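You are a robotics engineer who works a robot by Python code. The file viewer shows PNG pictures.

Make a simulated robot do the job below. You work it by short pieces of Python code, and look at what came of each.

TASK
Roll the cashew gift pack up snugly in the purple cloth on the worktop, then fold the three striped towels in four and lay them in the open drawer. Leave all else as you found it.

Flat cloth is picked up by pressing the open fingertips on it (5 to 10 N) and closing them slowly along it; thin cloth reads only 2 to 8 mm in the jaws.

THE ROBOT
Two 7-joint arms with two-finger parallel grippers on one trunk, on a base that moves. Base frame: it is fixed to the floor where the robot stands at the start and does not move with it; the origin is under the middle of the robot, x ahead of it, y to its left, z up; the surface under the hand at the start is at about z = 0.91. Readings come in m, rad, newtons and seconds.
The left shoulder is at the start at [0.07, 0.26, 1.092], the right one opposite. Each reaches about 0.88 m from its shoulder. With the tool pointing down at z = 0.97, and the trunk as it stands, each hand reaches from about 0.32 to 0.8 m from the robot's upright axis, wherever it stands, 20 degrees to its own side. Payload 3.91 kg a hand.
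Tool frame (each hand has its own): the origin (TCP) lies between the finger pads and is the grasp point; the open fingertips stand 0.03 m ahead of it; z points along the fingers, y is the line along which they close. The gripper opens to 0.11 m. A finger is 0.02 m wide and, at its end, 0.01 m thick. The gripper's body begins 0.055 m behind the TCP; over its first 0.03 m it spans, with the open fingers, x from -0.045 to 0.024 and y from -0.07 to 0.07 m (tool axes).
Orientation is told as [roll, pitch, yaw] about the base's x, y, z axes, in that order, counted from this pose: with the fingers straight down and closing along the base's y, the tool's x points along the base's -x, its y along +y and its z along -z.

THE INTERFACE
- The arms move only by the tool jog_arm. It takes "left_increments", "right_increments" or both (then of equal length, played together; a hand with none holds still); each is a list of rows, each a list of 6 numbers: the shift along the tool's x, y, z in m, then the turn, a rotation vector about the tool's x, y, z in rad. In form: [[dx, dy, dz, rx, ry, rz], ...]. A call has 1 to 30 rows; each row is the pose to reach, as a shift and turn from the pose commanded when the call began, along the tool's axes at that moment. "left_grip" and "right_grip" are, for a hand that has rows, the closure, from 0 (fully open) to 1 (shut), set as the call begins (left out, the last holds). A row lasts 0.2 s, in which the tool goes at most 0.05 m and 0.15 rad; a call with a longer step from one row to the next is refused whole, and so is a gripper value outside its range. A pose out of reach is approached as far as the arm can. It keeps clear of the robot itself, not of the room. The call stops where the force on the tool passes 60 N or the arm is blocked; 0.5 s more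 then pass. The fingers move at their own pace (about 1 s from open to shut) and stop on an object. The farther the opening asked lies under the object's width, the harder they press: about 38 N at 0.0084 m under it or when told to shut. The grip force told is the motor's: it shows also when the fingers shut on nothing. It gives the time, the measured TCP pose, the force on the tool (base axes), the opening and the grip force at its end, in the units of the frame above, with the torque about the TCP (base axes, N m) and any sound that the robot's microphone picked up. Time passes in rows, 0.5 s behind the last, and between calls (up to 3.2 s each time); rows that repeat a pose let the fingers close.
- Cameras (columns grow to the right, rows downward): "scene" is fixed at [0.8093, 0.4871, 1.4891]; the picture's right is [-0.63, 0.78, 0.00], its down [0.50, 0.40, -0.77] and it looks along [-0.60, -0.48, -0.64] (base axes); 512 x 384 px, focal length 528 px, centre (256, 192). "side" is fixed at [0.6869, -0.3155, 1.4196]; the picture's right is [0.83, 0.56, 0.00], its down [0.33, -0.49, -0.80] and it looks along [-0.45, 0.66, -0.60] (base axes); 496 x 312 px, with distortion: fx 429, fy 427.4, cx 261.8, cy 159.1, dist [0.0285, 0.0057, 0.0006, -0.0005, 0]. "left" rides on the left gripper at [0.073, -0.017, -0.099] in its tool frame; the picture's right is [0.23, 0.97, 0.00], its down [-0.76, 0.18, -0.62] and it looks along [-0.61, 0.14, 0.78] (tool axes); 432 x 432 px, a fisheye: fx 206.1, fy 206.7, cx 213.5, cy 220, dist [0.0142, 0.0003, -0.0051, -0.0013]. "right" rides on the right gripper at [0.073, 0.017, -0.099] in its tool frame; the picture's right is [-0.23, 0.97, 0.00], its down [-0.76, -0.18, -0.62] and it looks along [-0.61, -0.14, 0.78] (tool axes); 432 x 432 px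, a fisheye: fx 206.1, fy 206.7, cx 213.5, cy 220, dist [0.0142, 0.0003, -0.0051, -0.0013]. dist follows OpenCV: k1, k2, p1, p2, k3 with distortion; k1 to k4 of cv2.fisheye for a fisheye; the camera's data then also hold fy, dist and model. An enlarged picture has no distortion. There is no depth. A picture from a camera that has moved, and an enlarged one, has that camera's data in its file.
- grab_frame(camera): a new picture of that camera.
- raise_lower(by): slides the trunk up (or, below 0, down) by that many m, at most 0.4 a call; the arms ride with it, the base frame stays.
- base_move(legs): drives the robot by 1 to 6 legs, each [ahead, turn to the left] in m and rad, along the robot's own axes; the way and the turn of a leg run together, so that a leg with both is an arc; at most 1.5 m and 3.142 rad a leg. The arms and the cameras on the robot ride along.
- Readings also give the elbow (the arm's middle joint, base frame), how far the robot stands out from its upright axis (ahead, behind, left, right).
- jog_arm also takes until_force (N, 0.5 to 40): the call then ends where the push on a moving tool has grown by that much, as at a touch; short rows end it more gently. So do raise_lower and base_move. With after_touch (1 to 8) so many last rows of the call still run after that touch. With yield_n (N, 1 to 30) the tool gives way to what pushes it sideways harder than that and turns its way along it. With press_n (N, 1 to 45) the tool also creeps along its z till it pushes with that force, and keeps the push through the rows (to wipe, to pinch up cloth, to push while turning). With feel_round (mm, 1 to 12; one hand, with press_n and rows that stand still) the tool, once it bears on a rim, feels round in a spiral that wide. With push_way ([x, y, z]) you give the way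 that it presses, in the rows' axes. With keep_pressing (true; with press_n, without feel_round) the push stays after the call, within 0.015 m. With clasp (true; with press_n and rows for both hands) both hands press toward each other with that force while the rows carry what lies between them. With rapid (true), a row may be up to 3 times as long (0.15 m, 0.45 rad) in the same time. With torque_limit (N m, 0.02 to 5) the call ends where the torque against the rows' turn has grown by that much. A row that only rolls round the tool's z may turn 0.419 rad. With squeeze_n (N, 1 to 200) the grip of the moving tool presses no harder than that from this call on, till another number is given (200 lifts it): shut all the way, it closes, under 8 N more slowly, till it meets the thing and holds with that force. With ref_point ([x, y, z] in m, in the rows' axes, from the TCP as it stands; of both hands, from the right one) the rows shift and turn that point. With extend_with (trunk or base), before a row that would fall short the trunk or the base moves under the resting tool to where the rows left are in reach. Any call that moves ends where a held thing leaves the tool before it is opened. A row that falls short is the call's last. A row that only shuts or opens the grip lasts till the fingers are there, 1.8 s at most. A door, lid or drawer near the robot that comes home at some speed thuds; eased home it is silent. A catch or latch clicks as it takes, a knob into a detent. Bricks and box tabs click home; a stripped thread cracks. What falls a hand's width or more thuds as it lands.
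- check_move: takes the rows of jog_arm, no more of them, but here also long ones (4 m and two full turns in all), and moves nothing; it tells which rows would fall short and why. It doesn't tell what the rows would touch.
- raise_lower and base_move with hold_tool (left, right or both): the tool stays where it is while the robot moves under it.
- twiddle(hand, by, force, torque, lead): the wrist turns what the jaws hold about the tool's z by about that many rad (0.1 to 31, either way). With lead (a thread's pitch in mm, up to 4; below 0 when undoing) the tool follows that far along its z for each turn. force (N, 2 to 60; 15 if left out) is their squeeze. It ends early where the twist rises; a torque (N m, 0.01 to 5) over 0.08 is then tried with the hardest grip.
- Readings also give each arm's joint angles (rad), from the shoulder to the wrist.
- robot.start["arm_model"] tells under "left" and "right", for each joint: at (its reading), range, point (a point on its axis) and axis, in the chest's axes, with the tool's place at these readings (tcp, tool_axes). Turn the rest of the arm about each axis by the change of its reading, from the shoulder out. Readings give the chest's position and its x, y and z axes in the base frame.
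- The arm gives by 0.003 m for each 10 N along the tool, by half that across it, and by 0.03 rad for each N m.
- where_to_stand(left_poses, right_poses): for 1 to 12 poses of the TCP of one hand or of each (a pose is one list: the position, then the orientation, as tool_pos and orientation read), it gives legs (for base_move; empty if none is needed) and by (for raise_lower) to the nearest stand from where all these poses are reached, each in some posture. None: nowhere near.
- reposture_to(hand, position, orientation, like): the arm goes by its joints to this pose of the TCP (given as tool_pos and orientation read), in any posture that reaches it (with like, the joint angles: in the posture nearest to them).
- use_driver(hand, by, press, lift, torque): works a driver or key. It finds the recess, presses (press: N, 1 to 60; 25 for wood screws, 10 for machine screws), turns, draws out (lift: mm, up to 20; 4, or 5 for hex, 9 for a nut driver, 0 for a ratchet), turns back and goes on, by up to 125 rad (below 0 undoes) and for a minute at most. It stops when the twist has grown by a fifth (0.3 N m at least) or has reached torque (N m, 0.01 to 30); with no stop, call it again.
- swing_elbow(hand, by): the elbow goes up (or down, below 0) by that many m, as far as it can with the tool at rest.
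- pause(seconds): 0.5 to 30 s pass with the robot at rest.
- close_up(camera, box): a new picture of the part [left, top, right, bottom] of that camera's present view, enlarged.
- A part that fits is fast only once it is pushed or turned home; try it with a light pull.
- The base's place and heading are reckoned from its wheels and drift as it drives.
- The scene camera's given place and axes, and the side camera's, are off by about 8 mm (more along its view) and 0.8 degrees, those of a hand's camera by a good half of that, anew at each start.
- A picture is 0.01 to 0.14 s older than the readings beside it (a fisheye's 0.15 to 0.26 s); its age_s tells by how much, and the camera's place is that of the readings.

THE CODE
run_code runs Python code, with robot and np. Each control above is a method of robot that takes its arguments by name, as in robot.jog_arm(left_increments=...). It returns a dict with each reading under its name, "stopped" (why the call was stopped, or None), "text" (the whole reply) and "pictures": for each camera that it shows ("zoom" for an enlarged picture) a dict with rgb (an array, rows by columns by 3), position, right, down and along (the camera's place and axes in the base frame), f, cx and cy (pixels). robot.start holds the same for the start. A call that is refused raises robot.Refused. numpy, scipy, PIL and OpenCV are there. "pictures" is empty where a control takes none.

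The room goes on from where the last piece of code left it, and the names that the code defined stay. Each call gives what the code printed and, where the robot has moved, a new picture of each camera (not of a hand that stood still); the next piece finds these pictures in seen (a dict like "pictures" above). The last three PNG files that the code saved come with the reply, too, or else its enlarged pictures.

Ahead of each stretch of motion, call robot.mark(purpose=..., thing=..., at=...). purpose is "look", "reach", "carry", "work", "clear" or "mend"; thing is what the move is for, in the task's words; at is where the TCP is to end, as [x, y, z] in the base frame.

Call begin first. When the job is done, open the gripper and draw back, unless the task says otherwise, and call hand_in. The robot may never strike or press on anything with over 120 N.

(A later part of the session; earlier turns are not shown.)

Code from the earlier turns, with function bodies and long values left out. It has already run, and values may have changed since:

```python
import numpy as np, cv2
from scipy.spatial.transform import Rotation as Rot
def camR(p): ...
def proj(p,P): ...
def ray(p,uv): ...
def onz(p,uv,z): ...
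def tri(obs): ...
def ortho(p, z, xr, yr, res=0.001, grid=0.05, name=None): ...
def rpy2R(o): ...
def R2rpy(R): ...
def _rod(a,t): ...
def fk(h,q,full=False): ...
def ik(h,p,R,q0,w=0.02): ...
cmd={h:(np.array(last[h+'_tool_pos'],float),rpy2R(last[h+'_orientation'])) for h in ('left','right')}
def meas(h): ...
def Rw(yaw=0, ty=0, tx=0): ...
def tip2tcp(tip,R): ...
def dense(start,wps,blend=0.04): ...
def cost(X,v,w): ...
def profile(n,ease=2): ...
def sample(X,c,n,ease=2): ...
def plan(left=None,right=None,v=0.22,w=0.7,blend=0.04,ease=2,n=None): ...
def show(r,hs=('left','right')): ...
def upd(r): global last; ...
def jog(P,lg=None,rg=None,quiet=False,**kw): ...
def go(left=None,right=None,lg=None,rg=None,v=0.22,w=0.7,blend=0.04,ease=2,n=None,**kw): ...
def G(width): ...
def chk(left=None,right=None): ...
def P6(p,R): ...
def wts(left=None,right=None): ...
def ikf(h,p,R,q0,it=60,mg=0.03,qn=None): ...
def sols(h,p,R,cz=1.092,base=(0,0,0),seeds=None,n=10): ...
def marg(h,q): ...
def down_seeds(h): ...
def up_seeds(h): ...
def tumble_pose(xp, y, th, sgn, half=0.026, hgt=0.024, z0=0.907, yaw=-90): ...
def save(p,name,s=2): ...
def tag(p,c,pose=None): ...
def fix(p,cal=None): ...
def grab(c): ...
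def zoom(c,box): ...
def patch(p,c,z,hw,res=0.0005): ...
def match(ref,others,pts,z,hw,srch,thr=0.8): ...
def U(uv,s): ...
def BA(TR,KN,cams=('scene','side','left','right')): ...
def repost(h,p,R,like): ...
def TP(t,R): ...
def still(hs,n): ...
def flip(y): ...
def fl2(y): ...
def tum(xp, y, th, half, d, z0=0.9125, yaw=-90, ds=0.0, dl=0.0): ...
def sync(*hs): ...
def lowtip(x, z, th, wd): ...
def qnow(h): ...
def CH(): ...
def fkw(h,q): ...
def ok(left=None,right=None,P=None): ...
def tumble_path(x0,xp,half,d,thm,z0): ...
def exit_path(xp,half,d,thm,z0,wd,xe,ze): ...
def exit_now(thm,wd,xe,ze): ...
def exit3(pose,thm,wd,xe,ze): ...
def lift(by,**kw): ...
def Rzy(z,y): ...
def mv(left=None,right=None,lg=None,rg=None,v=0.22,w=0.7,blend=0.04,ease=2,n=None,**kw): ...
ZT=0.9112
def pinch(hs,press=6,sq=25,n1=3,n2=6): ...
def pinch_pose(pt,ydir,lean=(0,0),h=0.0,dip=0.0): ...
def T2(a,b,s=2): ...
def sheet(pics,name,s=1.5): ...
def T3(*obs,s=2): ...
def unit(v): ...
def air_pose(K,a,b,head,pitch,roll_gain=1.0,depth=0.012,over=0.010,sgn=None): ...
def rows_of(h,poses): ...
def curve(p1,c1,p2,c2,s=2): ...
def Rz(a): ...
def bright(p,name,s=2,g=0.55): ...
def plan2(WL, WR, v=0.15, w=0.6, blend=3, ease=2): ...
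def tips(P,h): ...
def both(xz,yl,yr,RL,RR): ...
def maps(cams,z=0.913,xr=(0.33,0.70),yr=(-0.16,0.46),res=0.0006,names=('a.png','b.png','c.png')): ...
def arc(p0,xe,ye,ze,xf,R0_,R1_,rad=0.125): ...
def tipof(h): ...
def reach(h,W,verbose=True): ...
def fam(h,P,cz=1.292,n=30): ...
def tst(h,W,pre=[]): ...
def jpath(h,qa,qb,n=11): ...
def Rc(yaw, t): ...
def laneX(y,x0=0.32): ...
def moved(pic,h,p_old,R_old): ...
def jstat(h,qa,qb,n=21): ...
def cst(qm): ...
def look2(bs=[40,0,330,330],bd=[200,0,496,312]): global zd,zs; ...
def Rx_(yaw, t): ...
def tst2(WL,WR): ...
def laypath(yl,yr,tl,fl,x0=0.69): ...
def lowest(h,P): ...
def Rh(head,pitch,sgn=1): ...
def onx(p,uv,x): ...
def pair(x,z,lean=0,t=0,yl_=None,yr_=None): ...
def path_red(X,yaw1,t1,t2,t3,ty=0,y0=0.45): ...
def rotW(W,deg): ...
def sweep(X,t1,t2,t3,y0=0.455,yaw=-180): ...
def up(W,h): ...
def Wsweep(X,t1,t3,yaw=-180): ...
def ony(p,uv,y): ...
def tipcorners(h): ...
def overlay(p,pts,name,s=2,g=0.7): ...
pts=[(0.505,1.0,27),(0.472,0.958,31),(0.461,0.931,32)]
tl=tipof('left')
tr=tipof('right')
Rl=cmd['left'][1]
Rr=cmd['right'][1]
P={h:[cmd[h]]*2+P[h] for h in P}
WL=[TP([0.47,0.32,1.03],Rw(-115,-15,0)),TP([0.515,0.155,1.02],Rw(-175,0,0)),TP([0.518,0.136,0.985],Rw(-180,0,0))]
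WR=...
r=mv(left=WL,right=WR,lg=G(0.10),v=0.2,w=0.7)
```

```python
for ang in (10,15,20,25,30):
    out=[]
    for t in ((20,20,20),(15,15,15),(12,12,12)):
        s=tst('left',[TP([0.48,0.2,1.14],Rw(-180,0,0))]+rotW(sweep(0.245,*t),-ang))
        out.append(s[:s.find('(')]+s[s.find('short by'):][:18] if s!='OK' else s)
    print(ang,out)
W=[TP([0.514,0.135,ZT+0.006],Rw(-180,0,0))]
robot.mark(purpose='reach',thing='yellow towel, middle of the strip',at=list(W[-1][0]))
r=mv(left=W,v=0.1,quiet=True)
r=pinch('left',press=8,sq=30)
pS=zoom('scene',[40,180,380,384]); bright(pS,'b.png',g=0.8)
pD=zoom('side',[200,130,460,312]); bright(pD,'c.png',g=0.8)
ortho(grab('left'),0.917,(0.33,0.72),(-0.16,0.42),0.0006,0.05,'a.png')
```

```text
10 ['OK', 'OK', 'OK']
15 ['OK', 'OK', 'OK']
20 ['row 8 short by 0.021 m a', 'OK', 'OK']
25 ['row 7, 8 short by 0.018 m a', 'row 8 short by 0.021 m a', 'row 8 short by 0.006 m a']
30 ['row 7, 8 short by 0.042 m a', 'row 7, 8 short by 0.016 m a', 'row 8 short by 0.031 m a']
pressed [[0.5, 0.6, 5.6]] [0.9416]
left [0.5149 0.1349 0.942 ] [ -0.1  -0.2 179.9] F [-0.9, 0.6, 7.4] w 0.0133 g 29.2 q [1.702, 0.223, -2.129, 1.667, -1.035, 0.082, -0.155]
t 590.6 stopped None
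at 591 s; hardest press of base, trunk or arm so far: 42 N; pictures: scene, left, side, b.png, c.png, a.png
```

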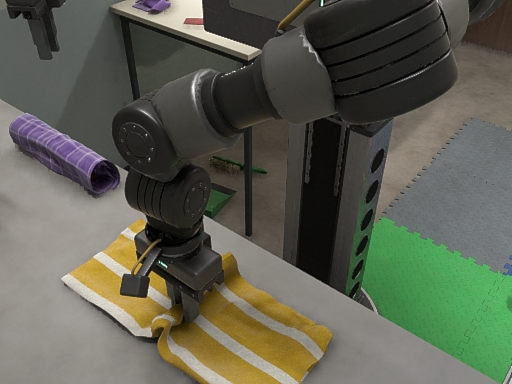

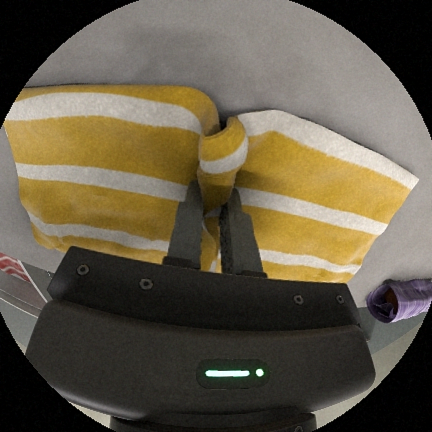

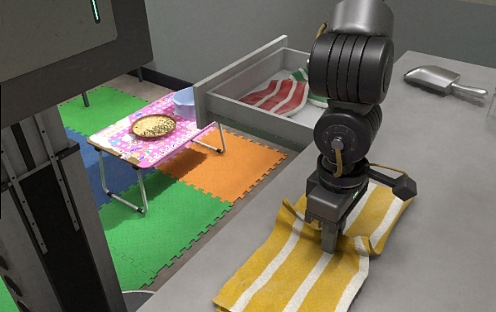

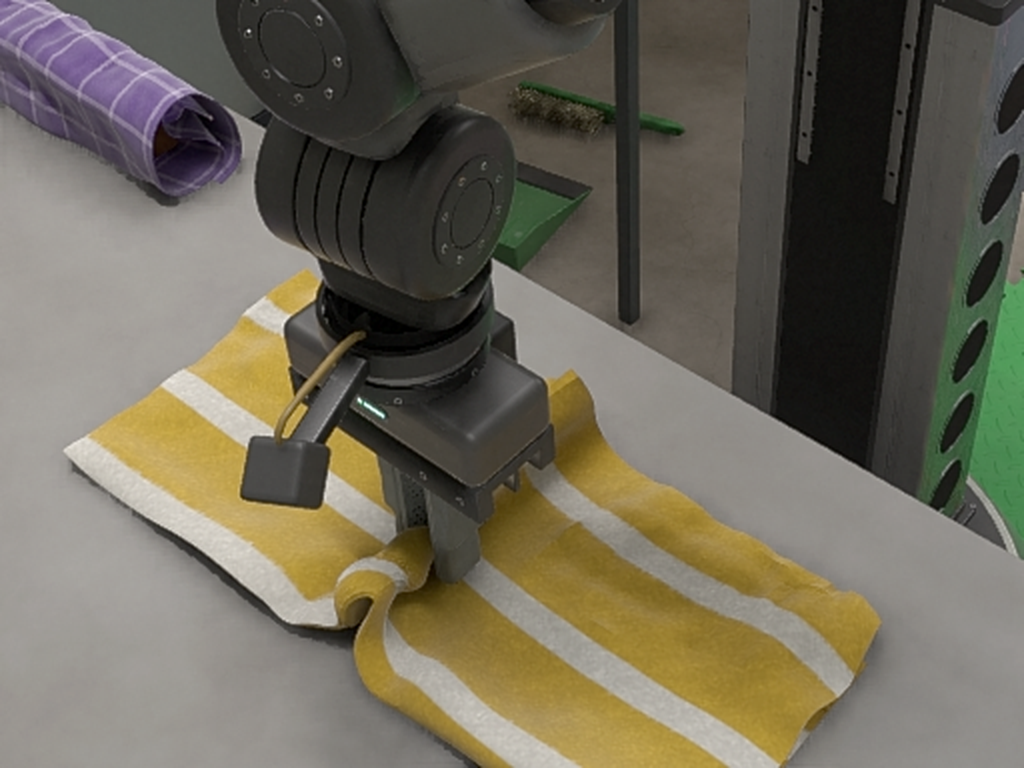

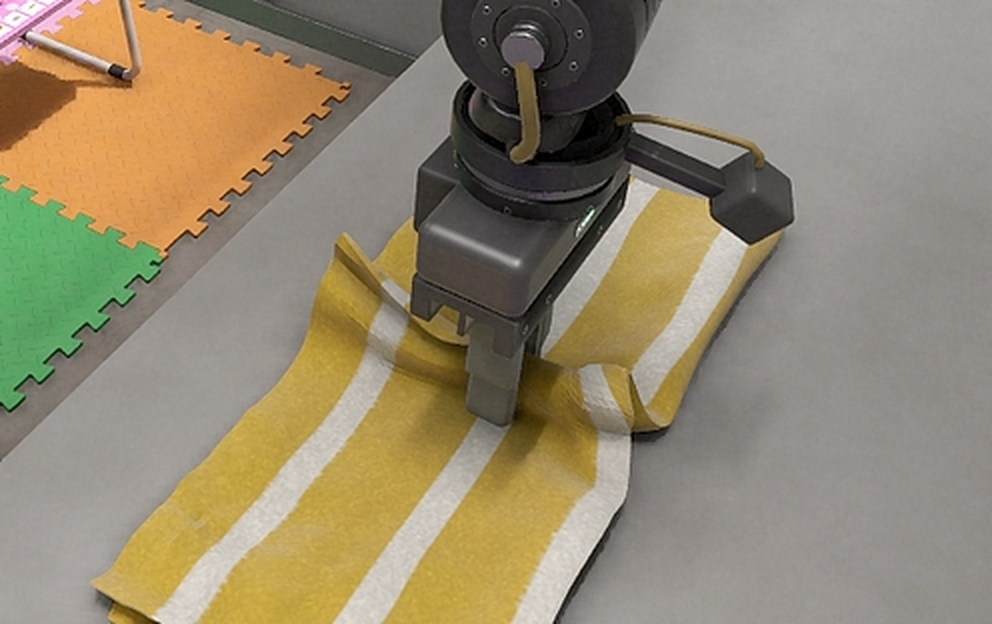

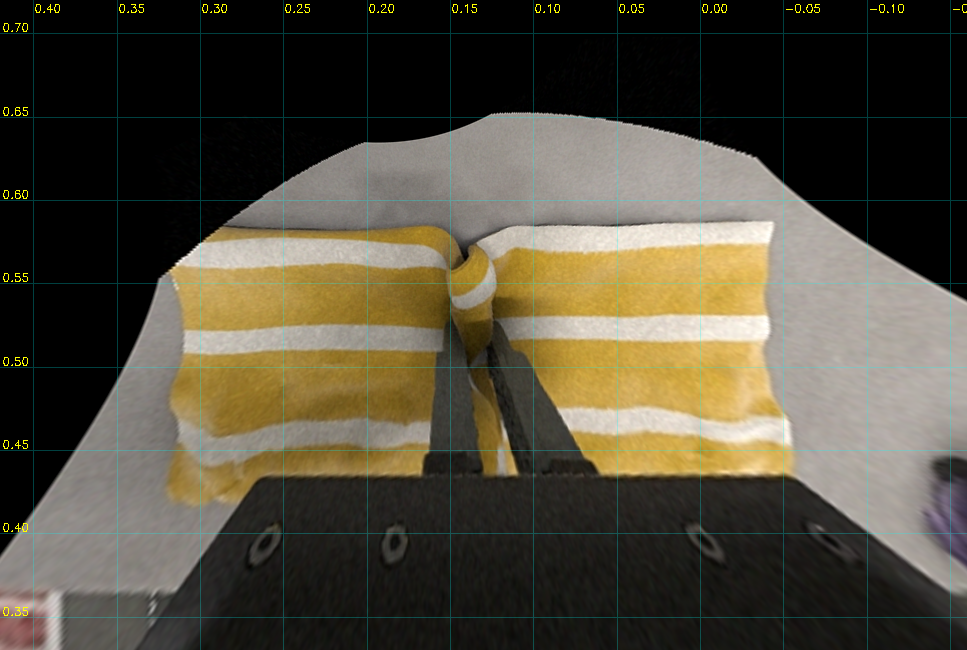

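```python
robot.mark(purpose='work',thing='yellow towel, firm pinch',at=list(cmd['left'][0]))
r=jog(still(['left'],4),lg=1.0,press_n=8,squeeze_n=200)
pL=zoom('left',[150,100,290,280]); bright(pL,'a.png',g=0.7)
pD=zoom('side',[270,190,390,280]); bright(pD,'b.png',g=0.7)
```

```text
left [0.5149 0.1349 0.942 ] [ -0.1  -0.2 180. ] F [-0.8, 0.6, 7.4] w 0.0133 g 30.1 q [1.702, 0.223, -2.129, 1.667, -1.035, 0.082, -0.155]
t 591.6 stopped None
at 592 s; hardest press of base, trunk or arm so far: 42 N; pictures: scene, side, a.png, b.png
```

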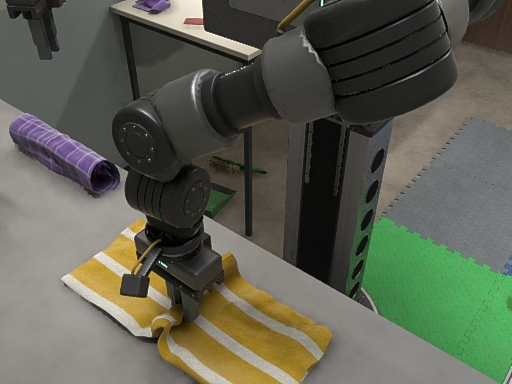

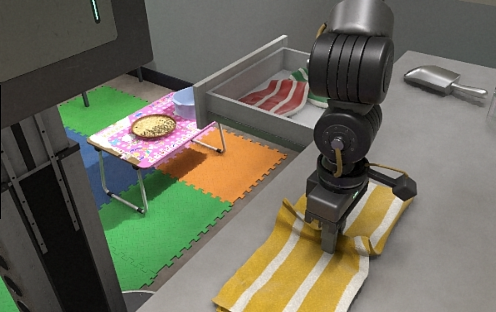

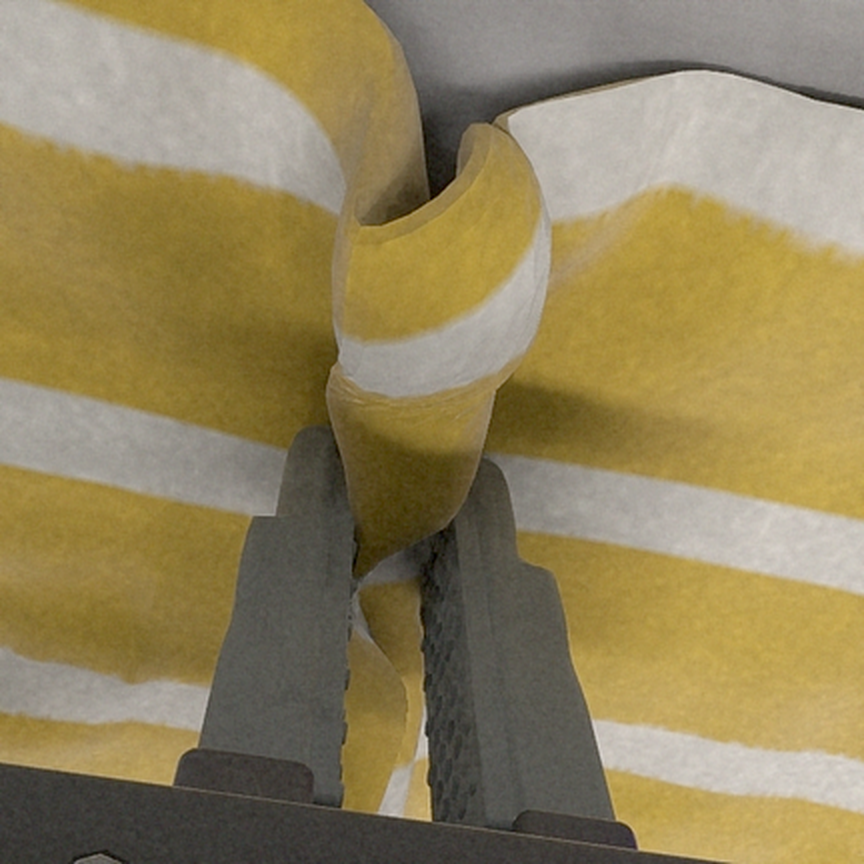

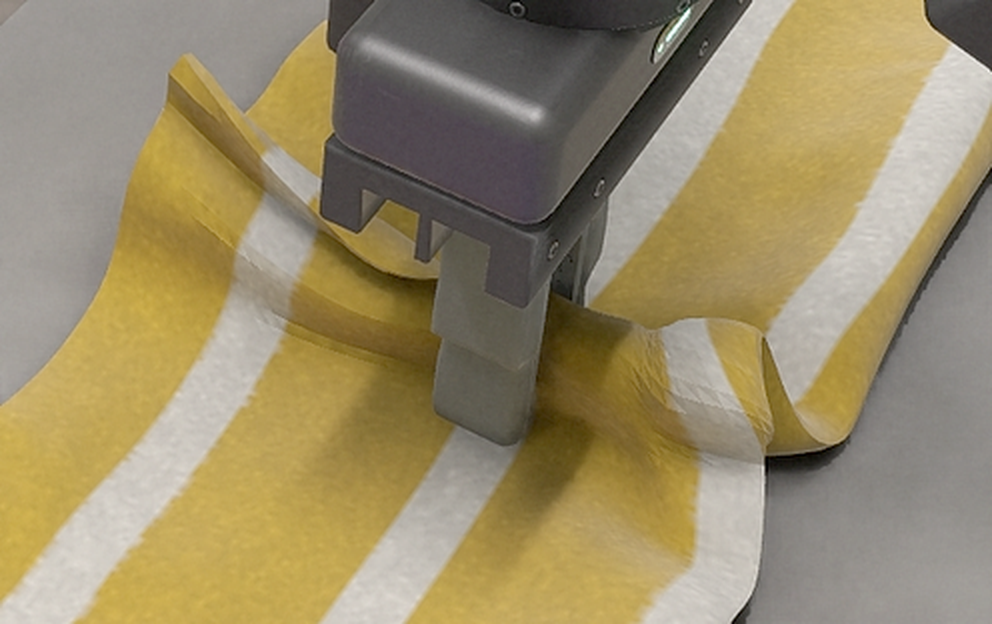

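```python
t=tipof('left'); R=Rw(-180,0,0)
W=[TP([t[0],t[1],ZT+0.007],R),TP([0.489,0.132,ZT+0.007],R),TP([0.489,0.132,ZT+0.004],R)]
P=plan(left=W,v=0.04,blend=0.004,ease=1); P={h:[W[0]]*2+P[h][1:] for h in P}
robot.mark(purpose='mend',thing='yellow towel, regrip on the ridge',at=list(W[-1][0]))
r=jog(P,lg=G(0.034))
pL=zoom('left',[150,100,290,280]); bright(pL,'a.png',g=0.7)
pD=zoom('side',[270,190,390,280]); bright(pD,'b.png',g=0.7)
```

```text
left [0.4883 0.1319 0.9419] [  0.3   0.1 180. ] F [0.6, 0.2, 1.7] w 0.0343 g 0.1 q [1.7, 0.243, -2.11, 1.785, -1.044, 0.017, -0.073]
t 593.3 stopped None
at 593 s; hardest press of base, trunk or arm so far: 42 N; pictures: scene, left, side, a.png, b.png
```

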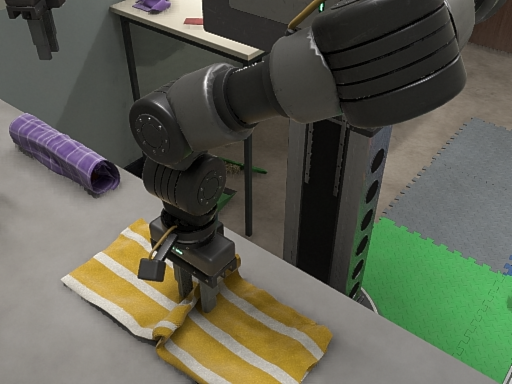

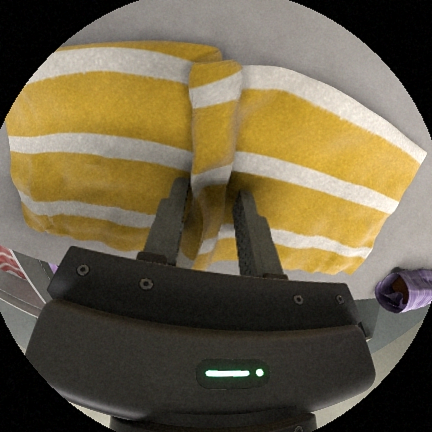

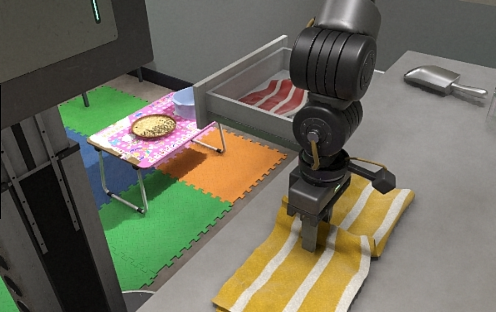

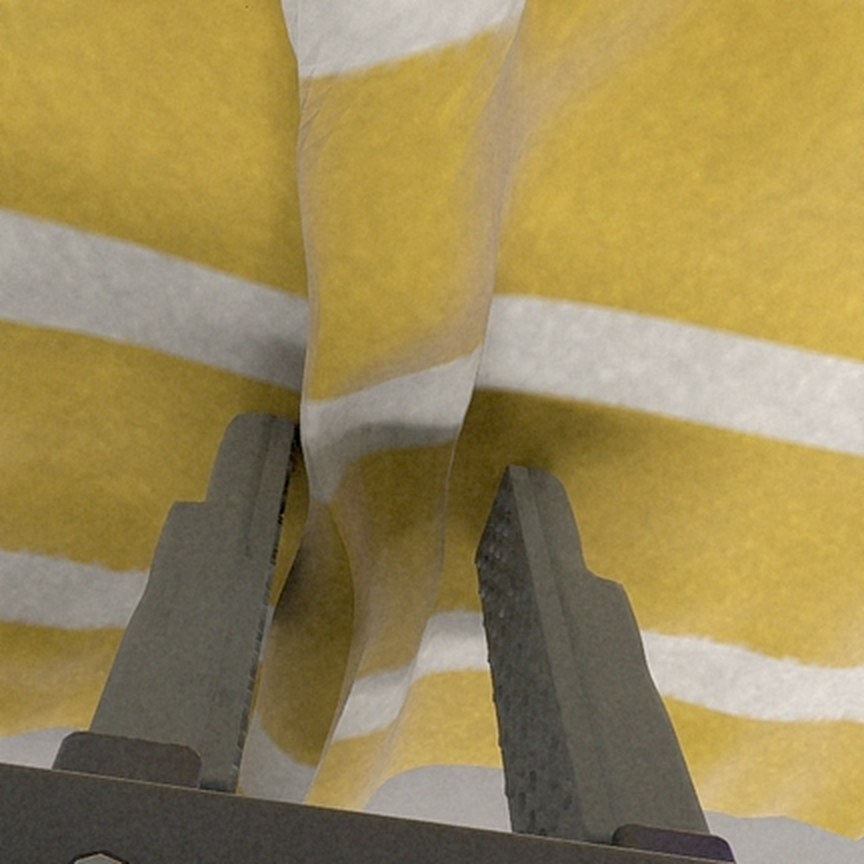

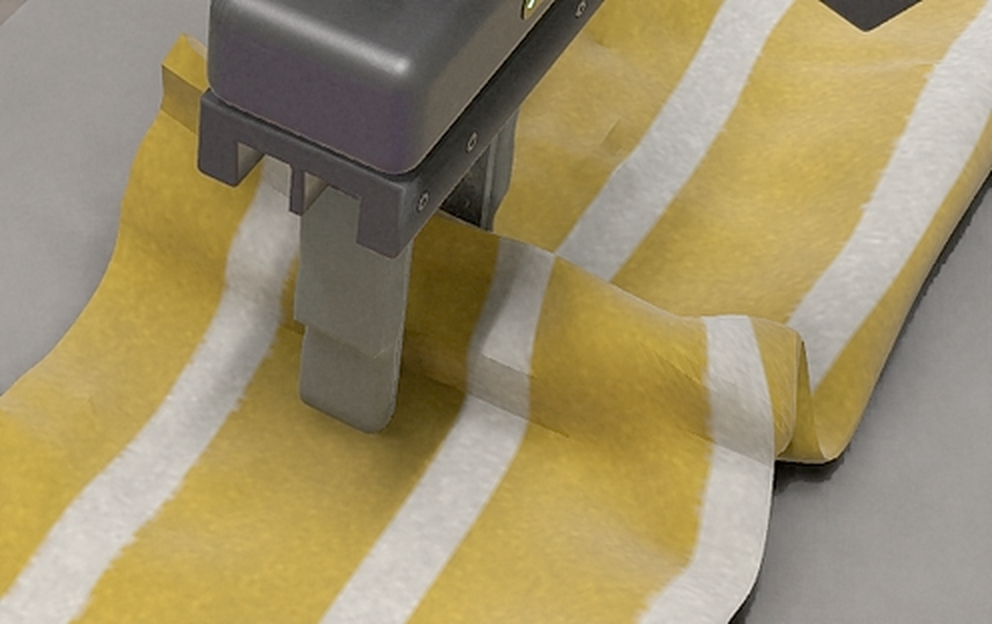

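```python
t=tipof('left')
W=[TP([t[0]+0.004,0.134,t[2]+0.004],R),TP([0.501,0.135,t[2]+0.004],R),TP([0.502,0.135,t[2]+0.001],R)]
robot.mark(purpose='reach',thing='yellow towel, middle of the strip',at=list(W[-1][0]))
r=mv(left=W,v=0.04,blend=0.003,ease=1,quiet=True)
r=pinch('left',press=5,sq=30,n1=2,n2=4)
pL=zoom('left',[150,100,290,280]); bright(pL,'a.png',g=0.7)
pD=zoom('side',[200,130,460,312]); bright(pD,'b.png',g=0.8)
```

```text
pressed [[0.3, 0.7, 3.8]] [0.9417]
left [0.5013 0.1346 0.9417] [  0.2   0.4 179.9] F [0.5, -0.1, 5.2] w 0.0041 g 34.0 q [1.698, 0.243, -2.114, 1.737, -1.042, 0.035, -0.115]
t 597.3 stopped None
at 598 s; hardest press of base, trunk or arm so far: 42 N; pictures: scene, left, side, a.png, b.png
```

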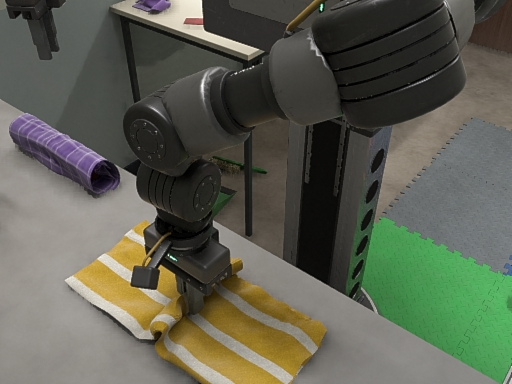

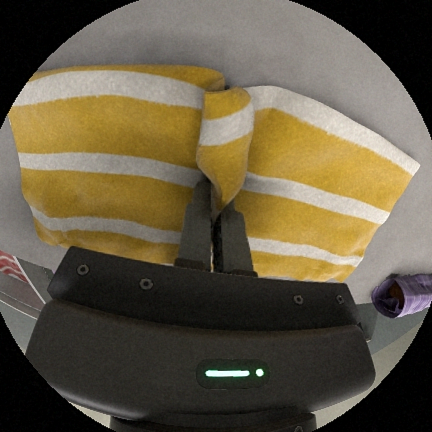

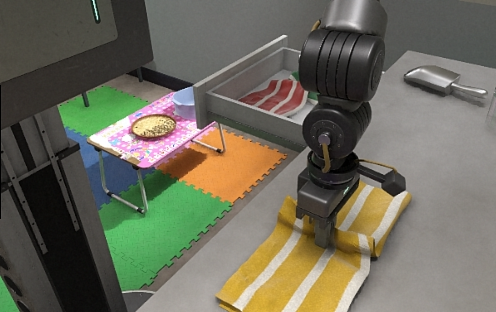

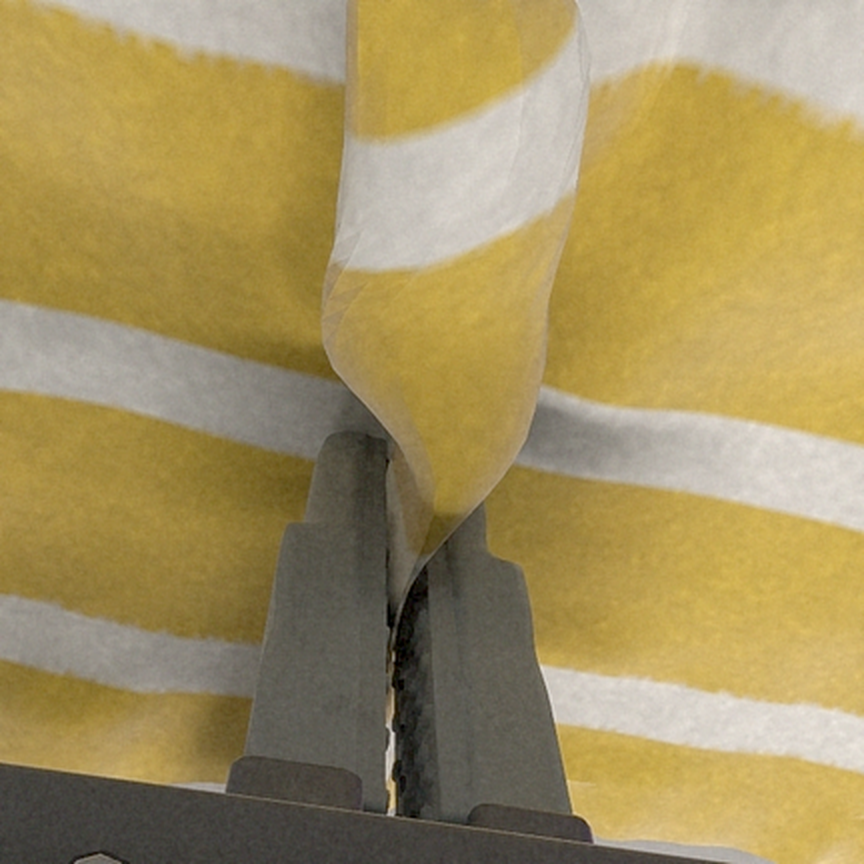

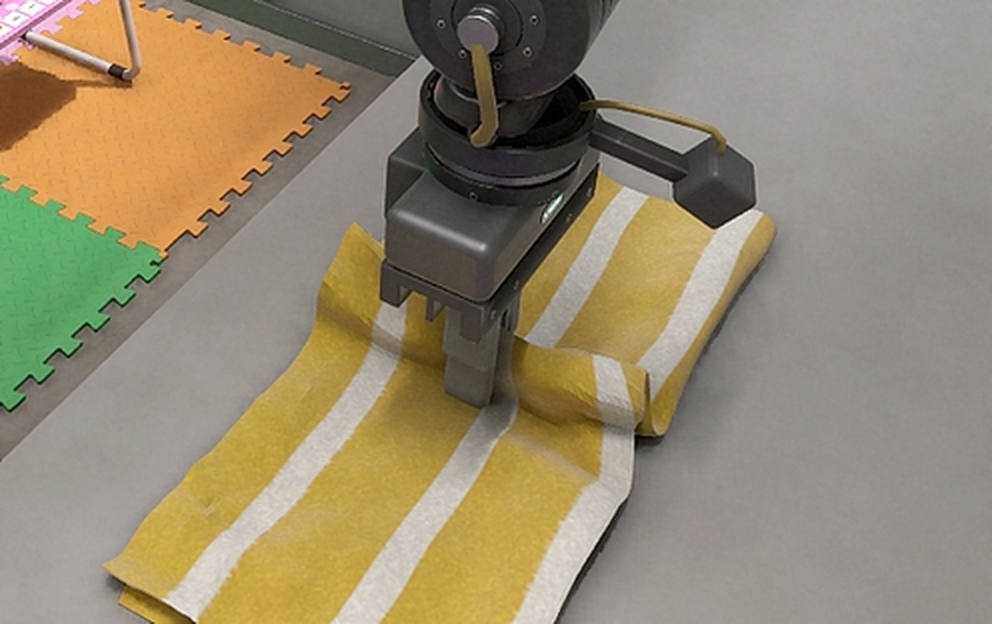

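```python
W=[TP([0.501,0.135,1.05],Rw(-180,0,0)),TP([0.498,0.135,1.14],Rw(-180,0,0))]
robot.mark(purpose='work',thing='yellow towel, second fold',at=list(W[-1][0]))
r=mv(left=W,v=0.08)
pS=zoom('scene',[60,100,330,350]); bright(pS,'a.png',g=0.8)
pD=zoom('side',[220,30,460,260]); bright(pD,'b.png',g=0.8)
```

```text
left [0.4993 0.1355 1.1684] [   0.1   -0.3 -179.7] F [0.4, -0.5, -0.4] w 0.0041 g 33.5 q [2.161, 0.283, -1.993, 1.824, -1.19, 0.49, -0.065]
t 601.3 stopped None
at 602 s; hardest press of base, trunk or arm so far: 42 N; pictures: scene, left, side, a.png, b.png
```

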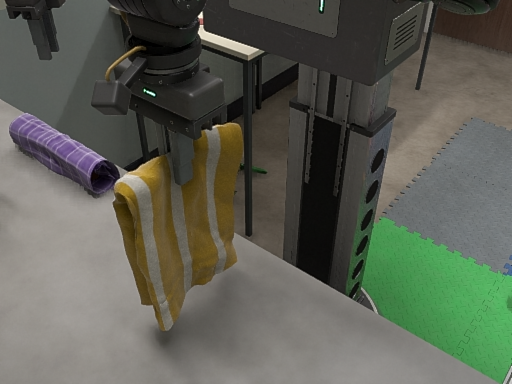

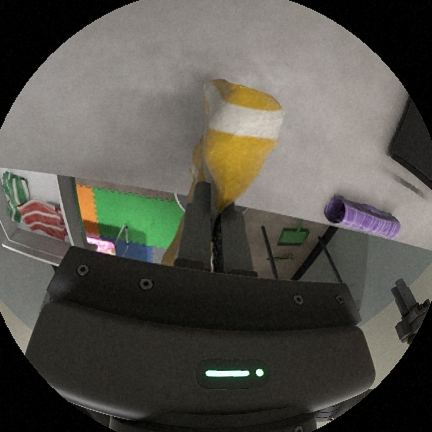

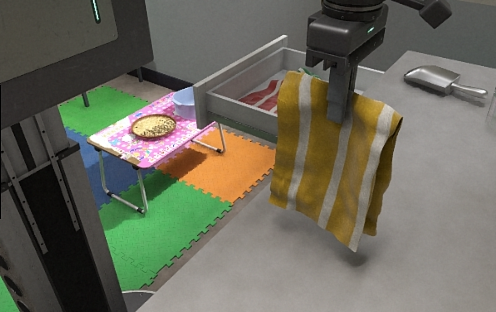

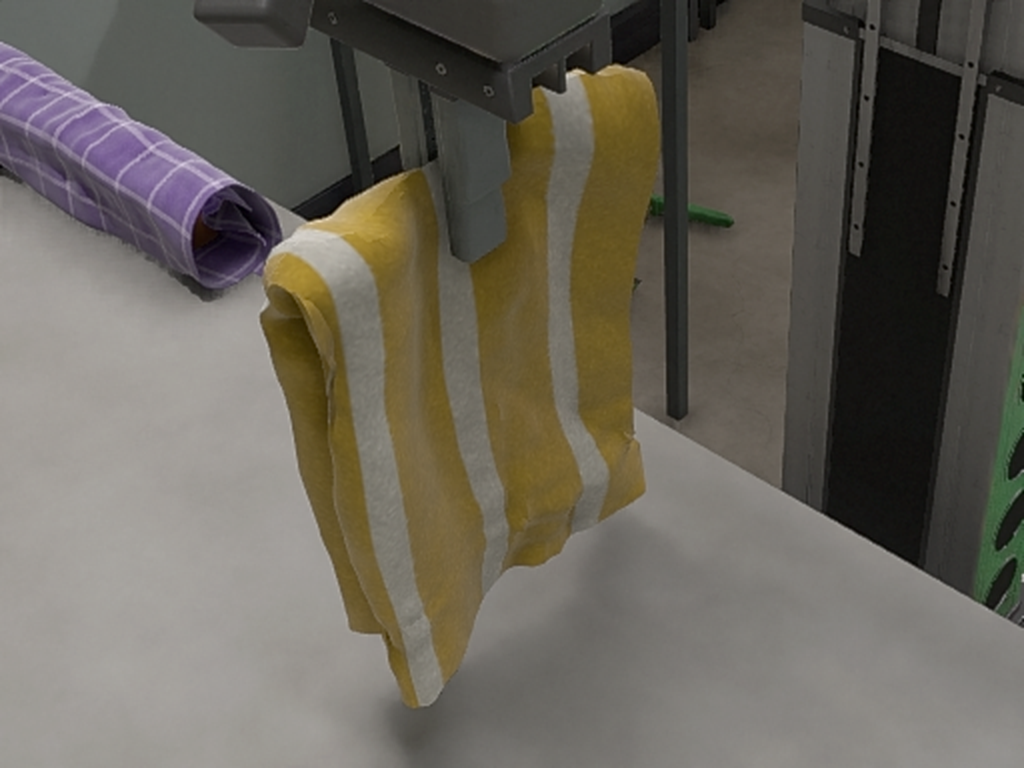

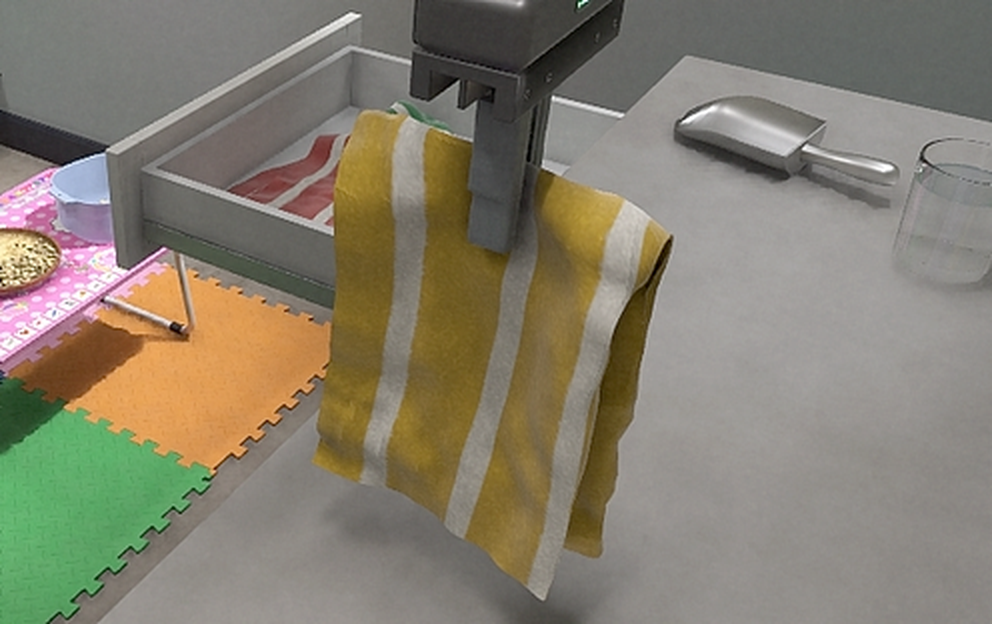

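```python
t=tipof('left')
for a,b in (((352,633),(545,602)),((420,708),(600,558))): print(T3((pS,a),(pD,b))-t)
print(ony(pD,U((312,462),2),0.125)-t,ony(pS,U((645,490),2),0.15)-t,ony(pD,U((672,238),2),0.13)-t,ony(pD,U((350,130),2),0.135)-t)
M=Rot.from_euler('z',13,degrees=True).as_matrix()
robot.mark(purpose='carry',thing='yellow towel',at=list(M@cmd['left'][0]))
r=robot.base_move(legs=[[0,float(np.radians(13))]]); upd(r); sync(); show(r,['left','right']); print(r['robot x, y, heading'])
ortho(grab('left'),0.785,(-0.15,0.45),(0.42,1.0),0.0007,0.05,'a.png')
```

```text
[0.5627 0.1095 0.9531] [0.0001 0.0001]
[ 0.0647 -0.0255 -0.1869]
[0.5721 0.1582 0.9513] [0.0017 0.0017]
[ 0.0741  0.0232 -0.1887]
[-0.0919 -0.01   -0.1808] [-0.0787  0.015  -0.1925] [ 0.0806 -0.005   0.0289] [-0.0816 -0.      0.0311]
left [0.4561 0.2443 1.168 ] [   0.2   -0.2 -166.9] F [-0.1, -0.2, -0.3] w 0.0041 g 34.1 q [2.161, 0.283, -1.993, 1.826, -1.19, 0.489, -0.065]
right [ 0.4247 -0.2398  1.1303] [  0.1   0.1 137.9] F [0.0, -0.1, 0.0] w 0.024 g 0.1 q [2.377, 0.908, -2.22, 2.485, -1.218, 0.302, 0.878]
t 603.6 stopped None
[-0.0001, -0.001, 0.241]
at 604 s; hardest press of base, trunk or arm so far: 42 N; pictures: scene, right, left, side, a.png
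```

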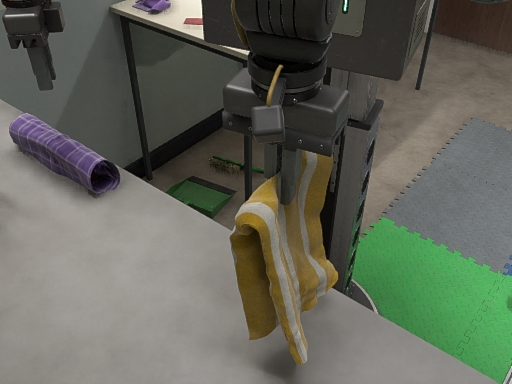

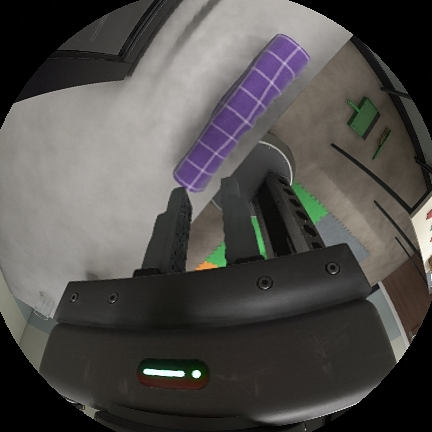

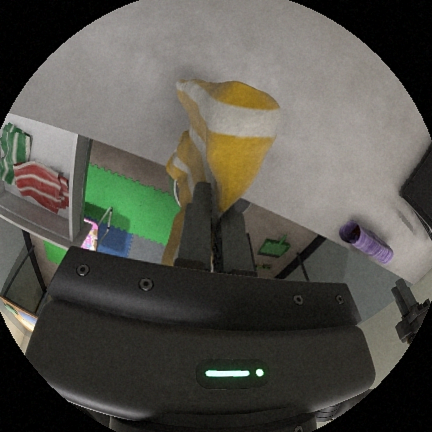

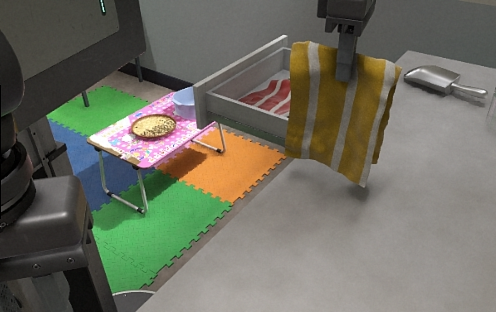

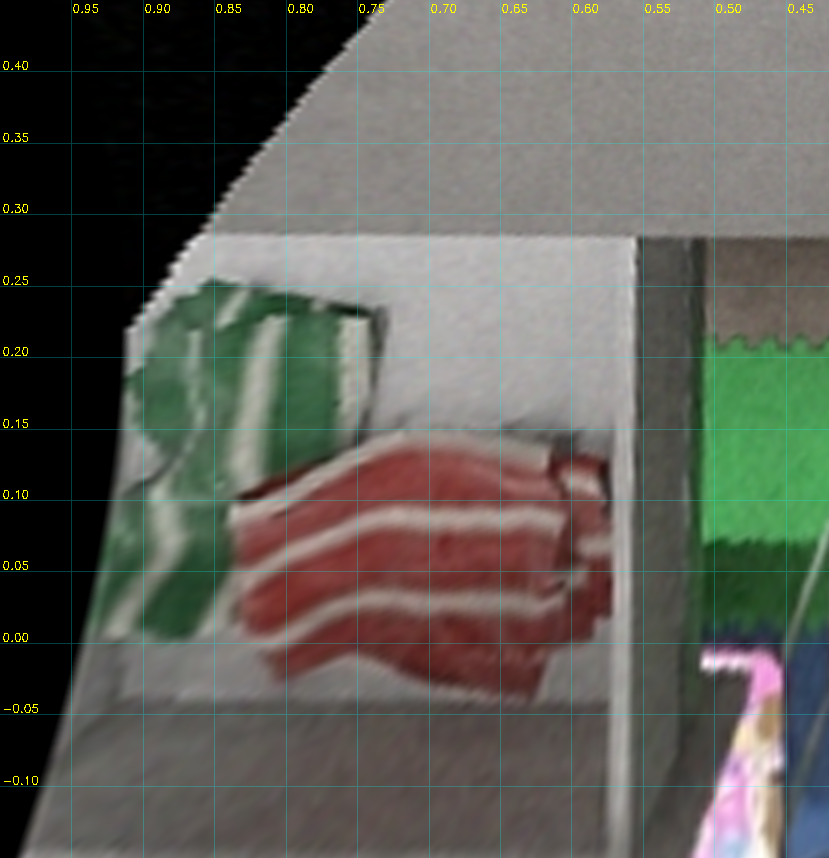

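```python
X=0.250
def Wsweep2(X,t1,t3,yaw=-180):
    return [TP([0.33,0.39,1.135],Rw(yaw+5,0,-t1*0.6)),TP([X+0.005,0.45,1.125],Rw(yaw,0,-t1)),TP([X,0.455,1.04],Rw(yaw,0,-t1)),TP([X,0.46,0.965],Rw(yaw,0,-t1)),TP([X,0.55,0.955],Rw(yaw,0,-t1)),
            TP([X,0.63,0.915],Rw(yaw,0,-t1)),TP([X,0.695,0.865],Rw(yaw,0,-t3)),TP([X,0.735,0.822],Rw(yaw,0,-t3)),TP([X,0.748,0.799],Rw(yaw,0,-t3))]
for t1,t3 in ((20,22),(20,20),(25,22),(25,20),(16,18),(15,15)):
    W=Wsweep2(X,t1,t3); P=plan(left=W,v=0.11,w=0.5,blend=0.025)
    if ok(P=P): break
else: raise RuntimeError
print(t1,t3,len(P['left']))
P1=plan(left=W[:4],v=0.12,w=0.5,blend=0.025,ease=3)
robot.mark(purpose='carry',thing='yellow towel',at=list(W[3][0]))
r=jog(P1); print([l for l in r['text'].split('\n') if 'lean' in l or 'chest pos' in l])
pD=zoom('side',[190,0,400,200]); bright(pD,'a.png',g=0.7)
```

```text
20 22 39
left [0.2502 0.4698 0.9932] [  19.8   -0.4 -179.9] F [0.7, 0.0, 0.2] w 0.0041 g 33.9 q [1.902, 1.304, -2.175, 2.157, -1.101, 0.209, -0.979]
t 611.9 stopped None
['chest position: [0.0004, 0.0003, 1.2916]']
at 612 s; hardest press of base, trunk or arm so far: 42 N; pictures: scene, left, side, a.png
```

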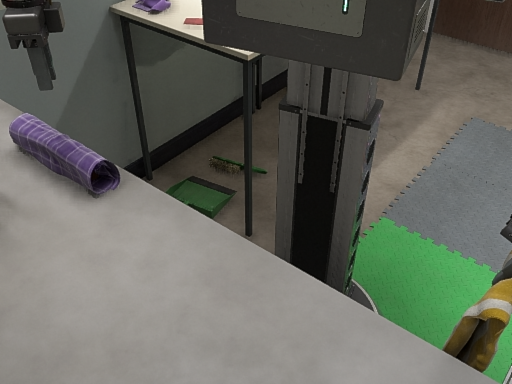

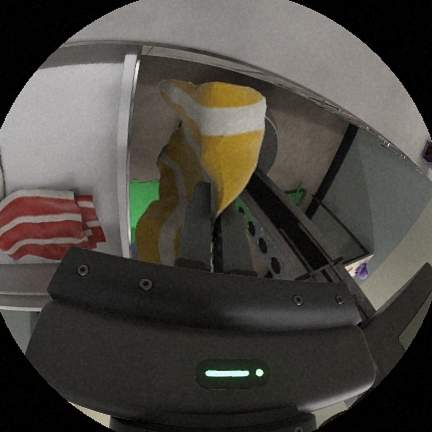

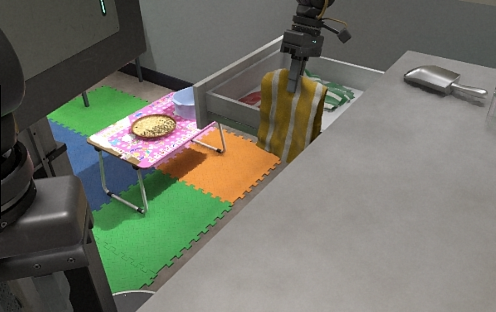

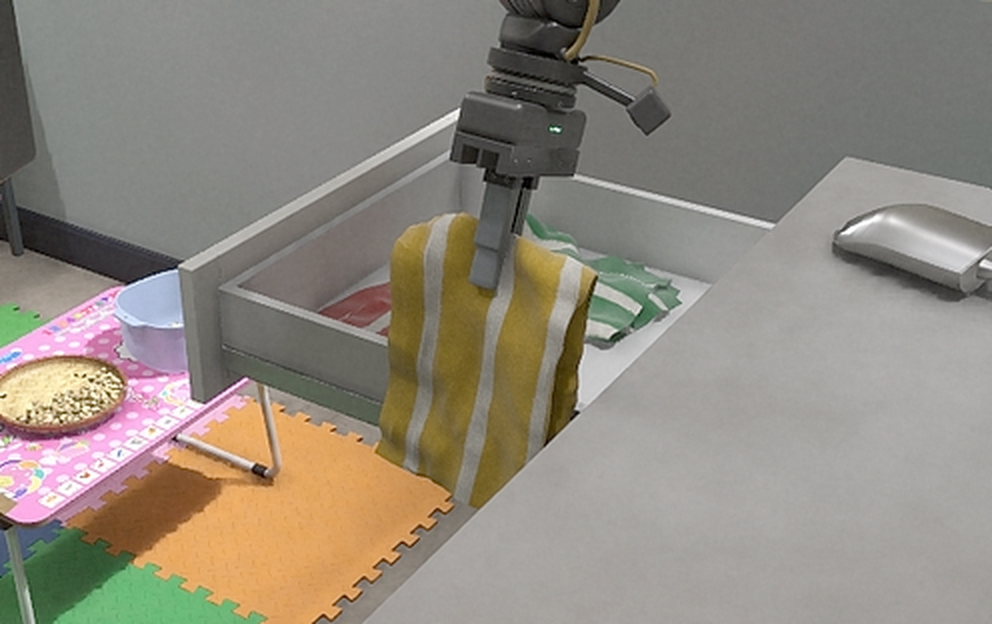

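```python
t=tipof('left')
B=[ony(pD,U(uv,2),0.525)-t for uv in [(650,135),(671,112),(627,110)]]; print(np.round(B,3))
end=np.array([X,0.748,0.799])
print([ (end+b).round(3) for b in B])
assert all((end+b)[0]<0.343 or (end+b)[2]>0.92 for b in B)
robot.mark(purpose='carry',thing='yellow towel, into the drawer',at=list(W[-1][0]))
r=mv(left=W[4:],v=0.11,blend=0.025); print([l for l in r['text'].split('\n') if 'lean' in l or 'chest pos' in l])
pD=zoom('side',[210,20,390,160]); bright(pD,'a.png',g=0.7)
pL=zoom('left',[180,60,380,290]); bright(pL,'b.png',g=0.7)
ortho(pL,0.772,(0.08,0.42),(0.5,0.85),0.0005,0.05,'c.png')
```

```text
[[0.081 0.065 0.111]
 [0.094 0.065 0.13 ]
 [0.062 0.065 0.125]]
[array([0.331, 0.813, 0.91 ]), array([0.344, 0.813, 0.929]), array([0.312, 0.813, 0.924])]
left [0.2496 0.7594 0.8283] [  21.8    0.  -180. ] F [1.1, 0.4, 0.6] w 0.0041 g 34.1 q [1.126, 0.852, -2.45, 0.314, -0.656, 1.257, -1.778]
t 616.4 stopped None
['chest position: [0.0004, 0.0002, 1.2923]']
at 616 s; hardest press of base, trunk or arm so far: 42 N; pictures: scene, left, side, a.png, b.png, c.png
```

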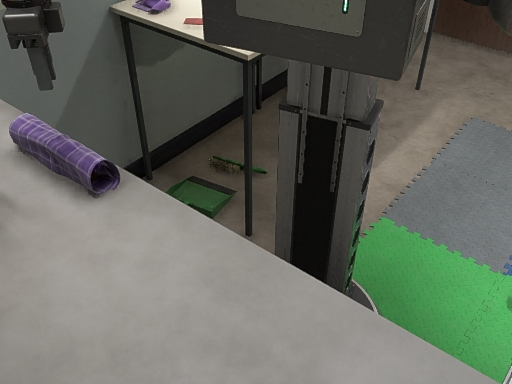

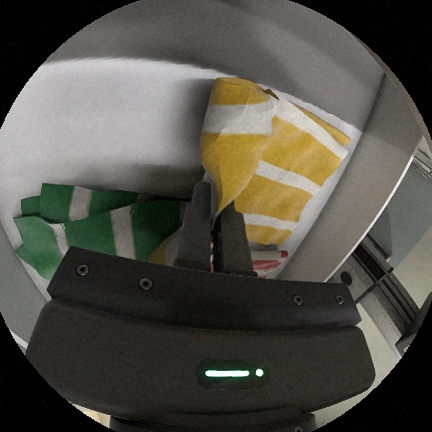

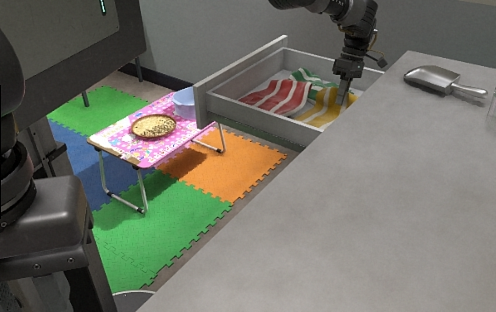

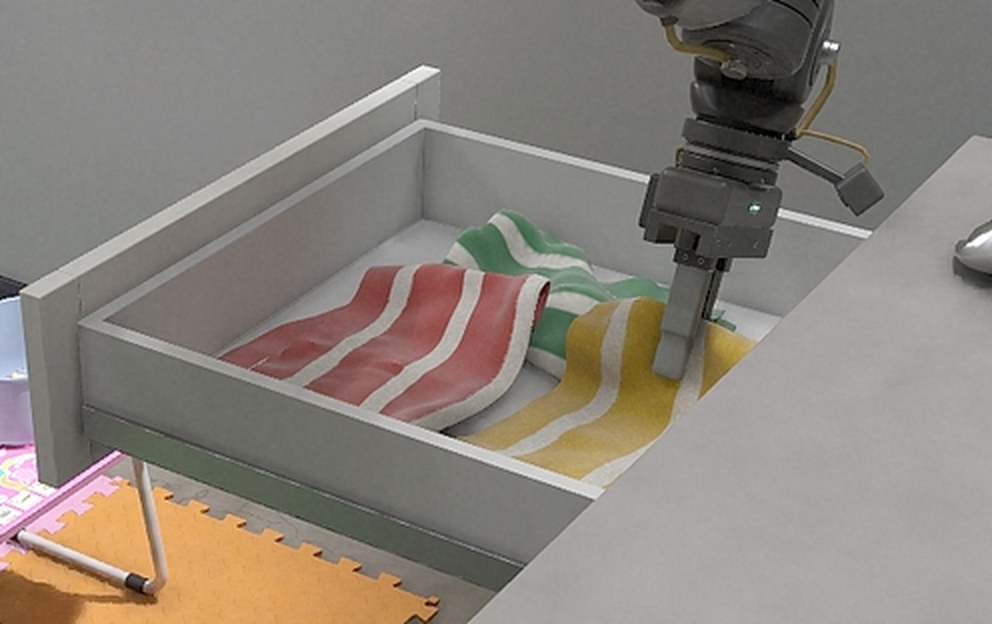

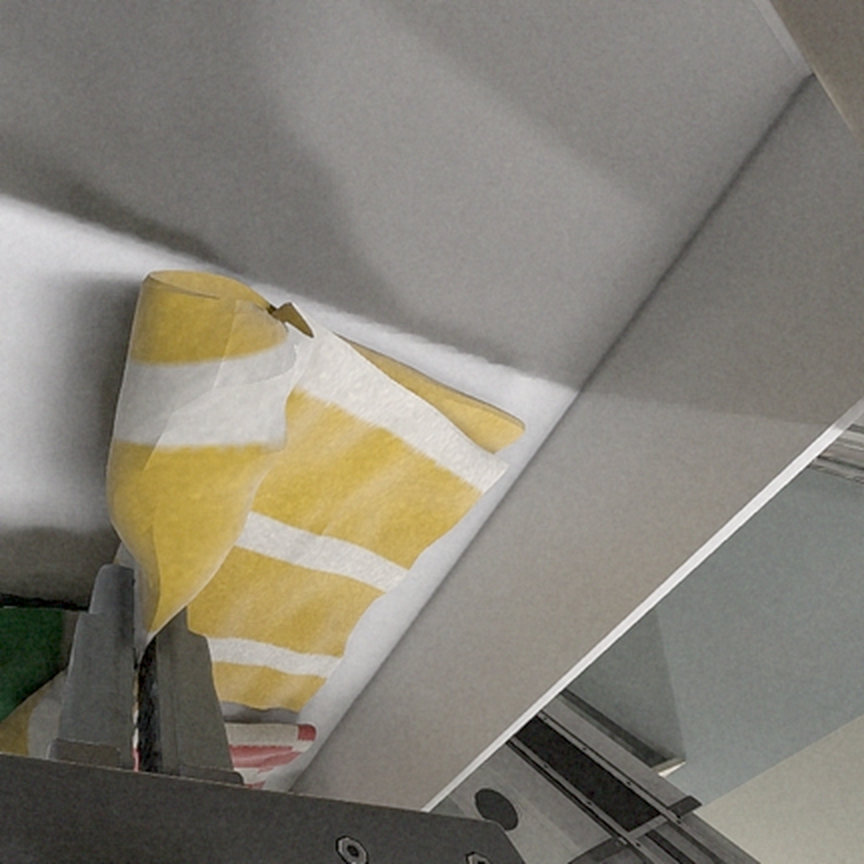

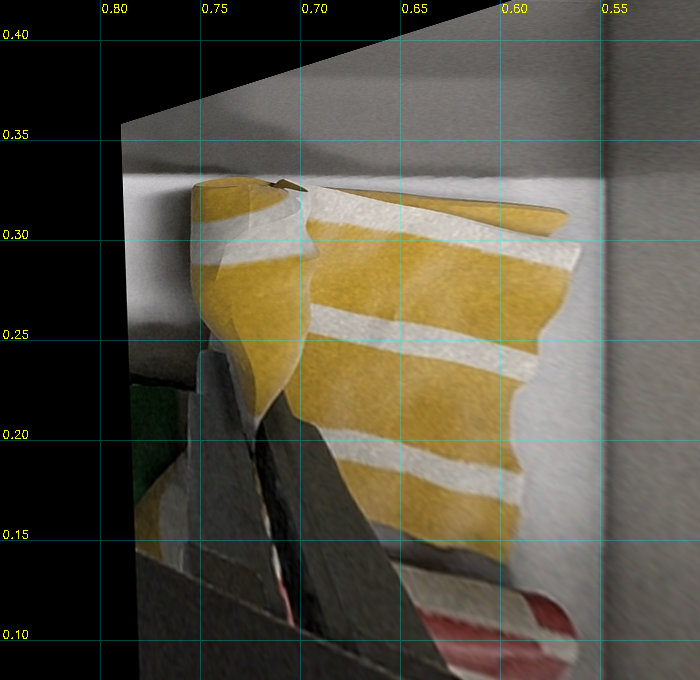

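```python
t=tipof('left')
for dy in (0.028,0.02,0.012,0.005):
    W=[TP(t+[-0.003,dy*0.6,0.018],Rw(-180,0,-18)),TP(t+[-0.008,dy,0.06],Rw(-180,0,-14)),TP([0.22,0.73,1.0],Rw(-180,0,-5))]
    P=plan(left=W,v=0.1,blend=0.015,ease=2); P={h:[cmd[h]]*2+P[h] for h in P}
    if ok(P=P): break
else: raise RuntimeError
print(dy)
robot.mark(purpose='clear',thing='yellow towel',at=list(W[-1][0]))
r=jog(P,lg=G(0.035))
pL=zoom('left',[80,50,340,270]); bright(pL,'a.png',g=0.7)
pD=zoom('side',[210,20,390,160]); bright(pD,'b.png',g=0.7)
ortho(grab('left'),0.778,(-0.1,0.38),(0.5,0.97),0.0005,0.05,'c.png')
```

```text
0.028
left [0.2192 0.7319 1.0307] [   4.9   -0.3 -180. ] F [0.3, -0.1, -0.2] w 0.035 g 0.1 q [2.059, 1.381, -2.192, 1.379, -1.478, 0.195, -1.836]
t 620.4 stopped None
at 620 s; hardest press of base, trunk or arm so far: 42 N; pictures: scene, left, side, a.png, b.png, c.png
```

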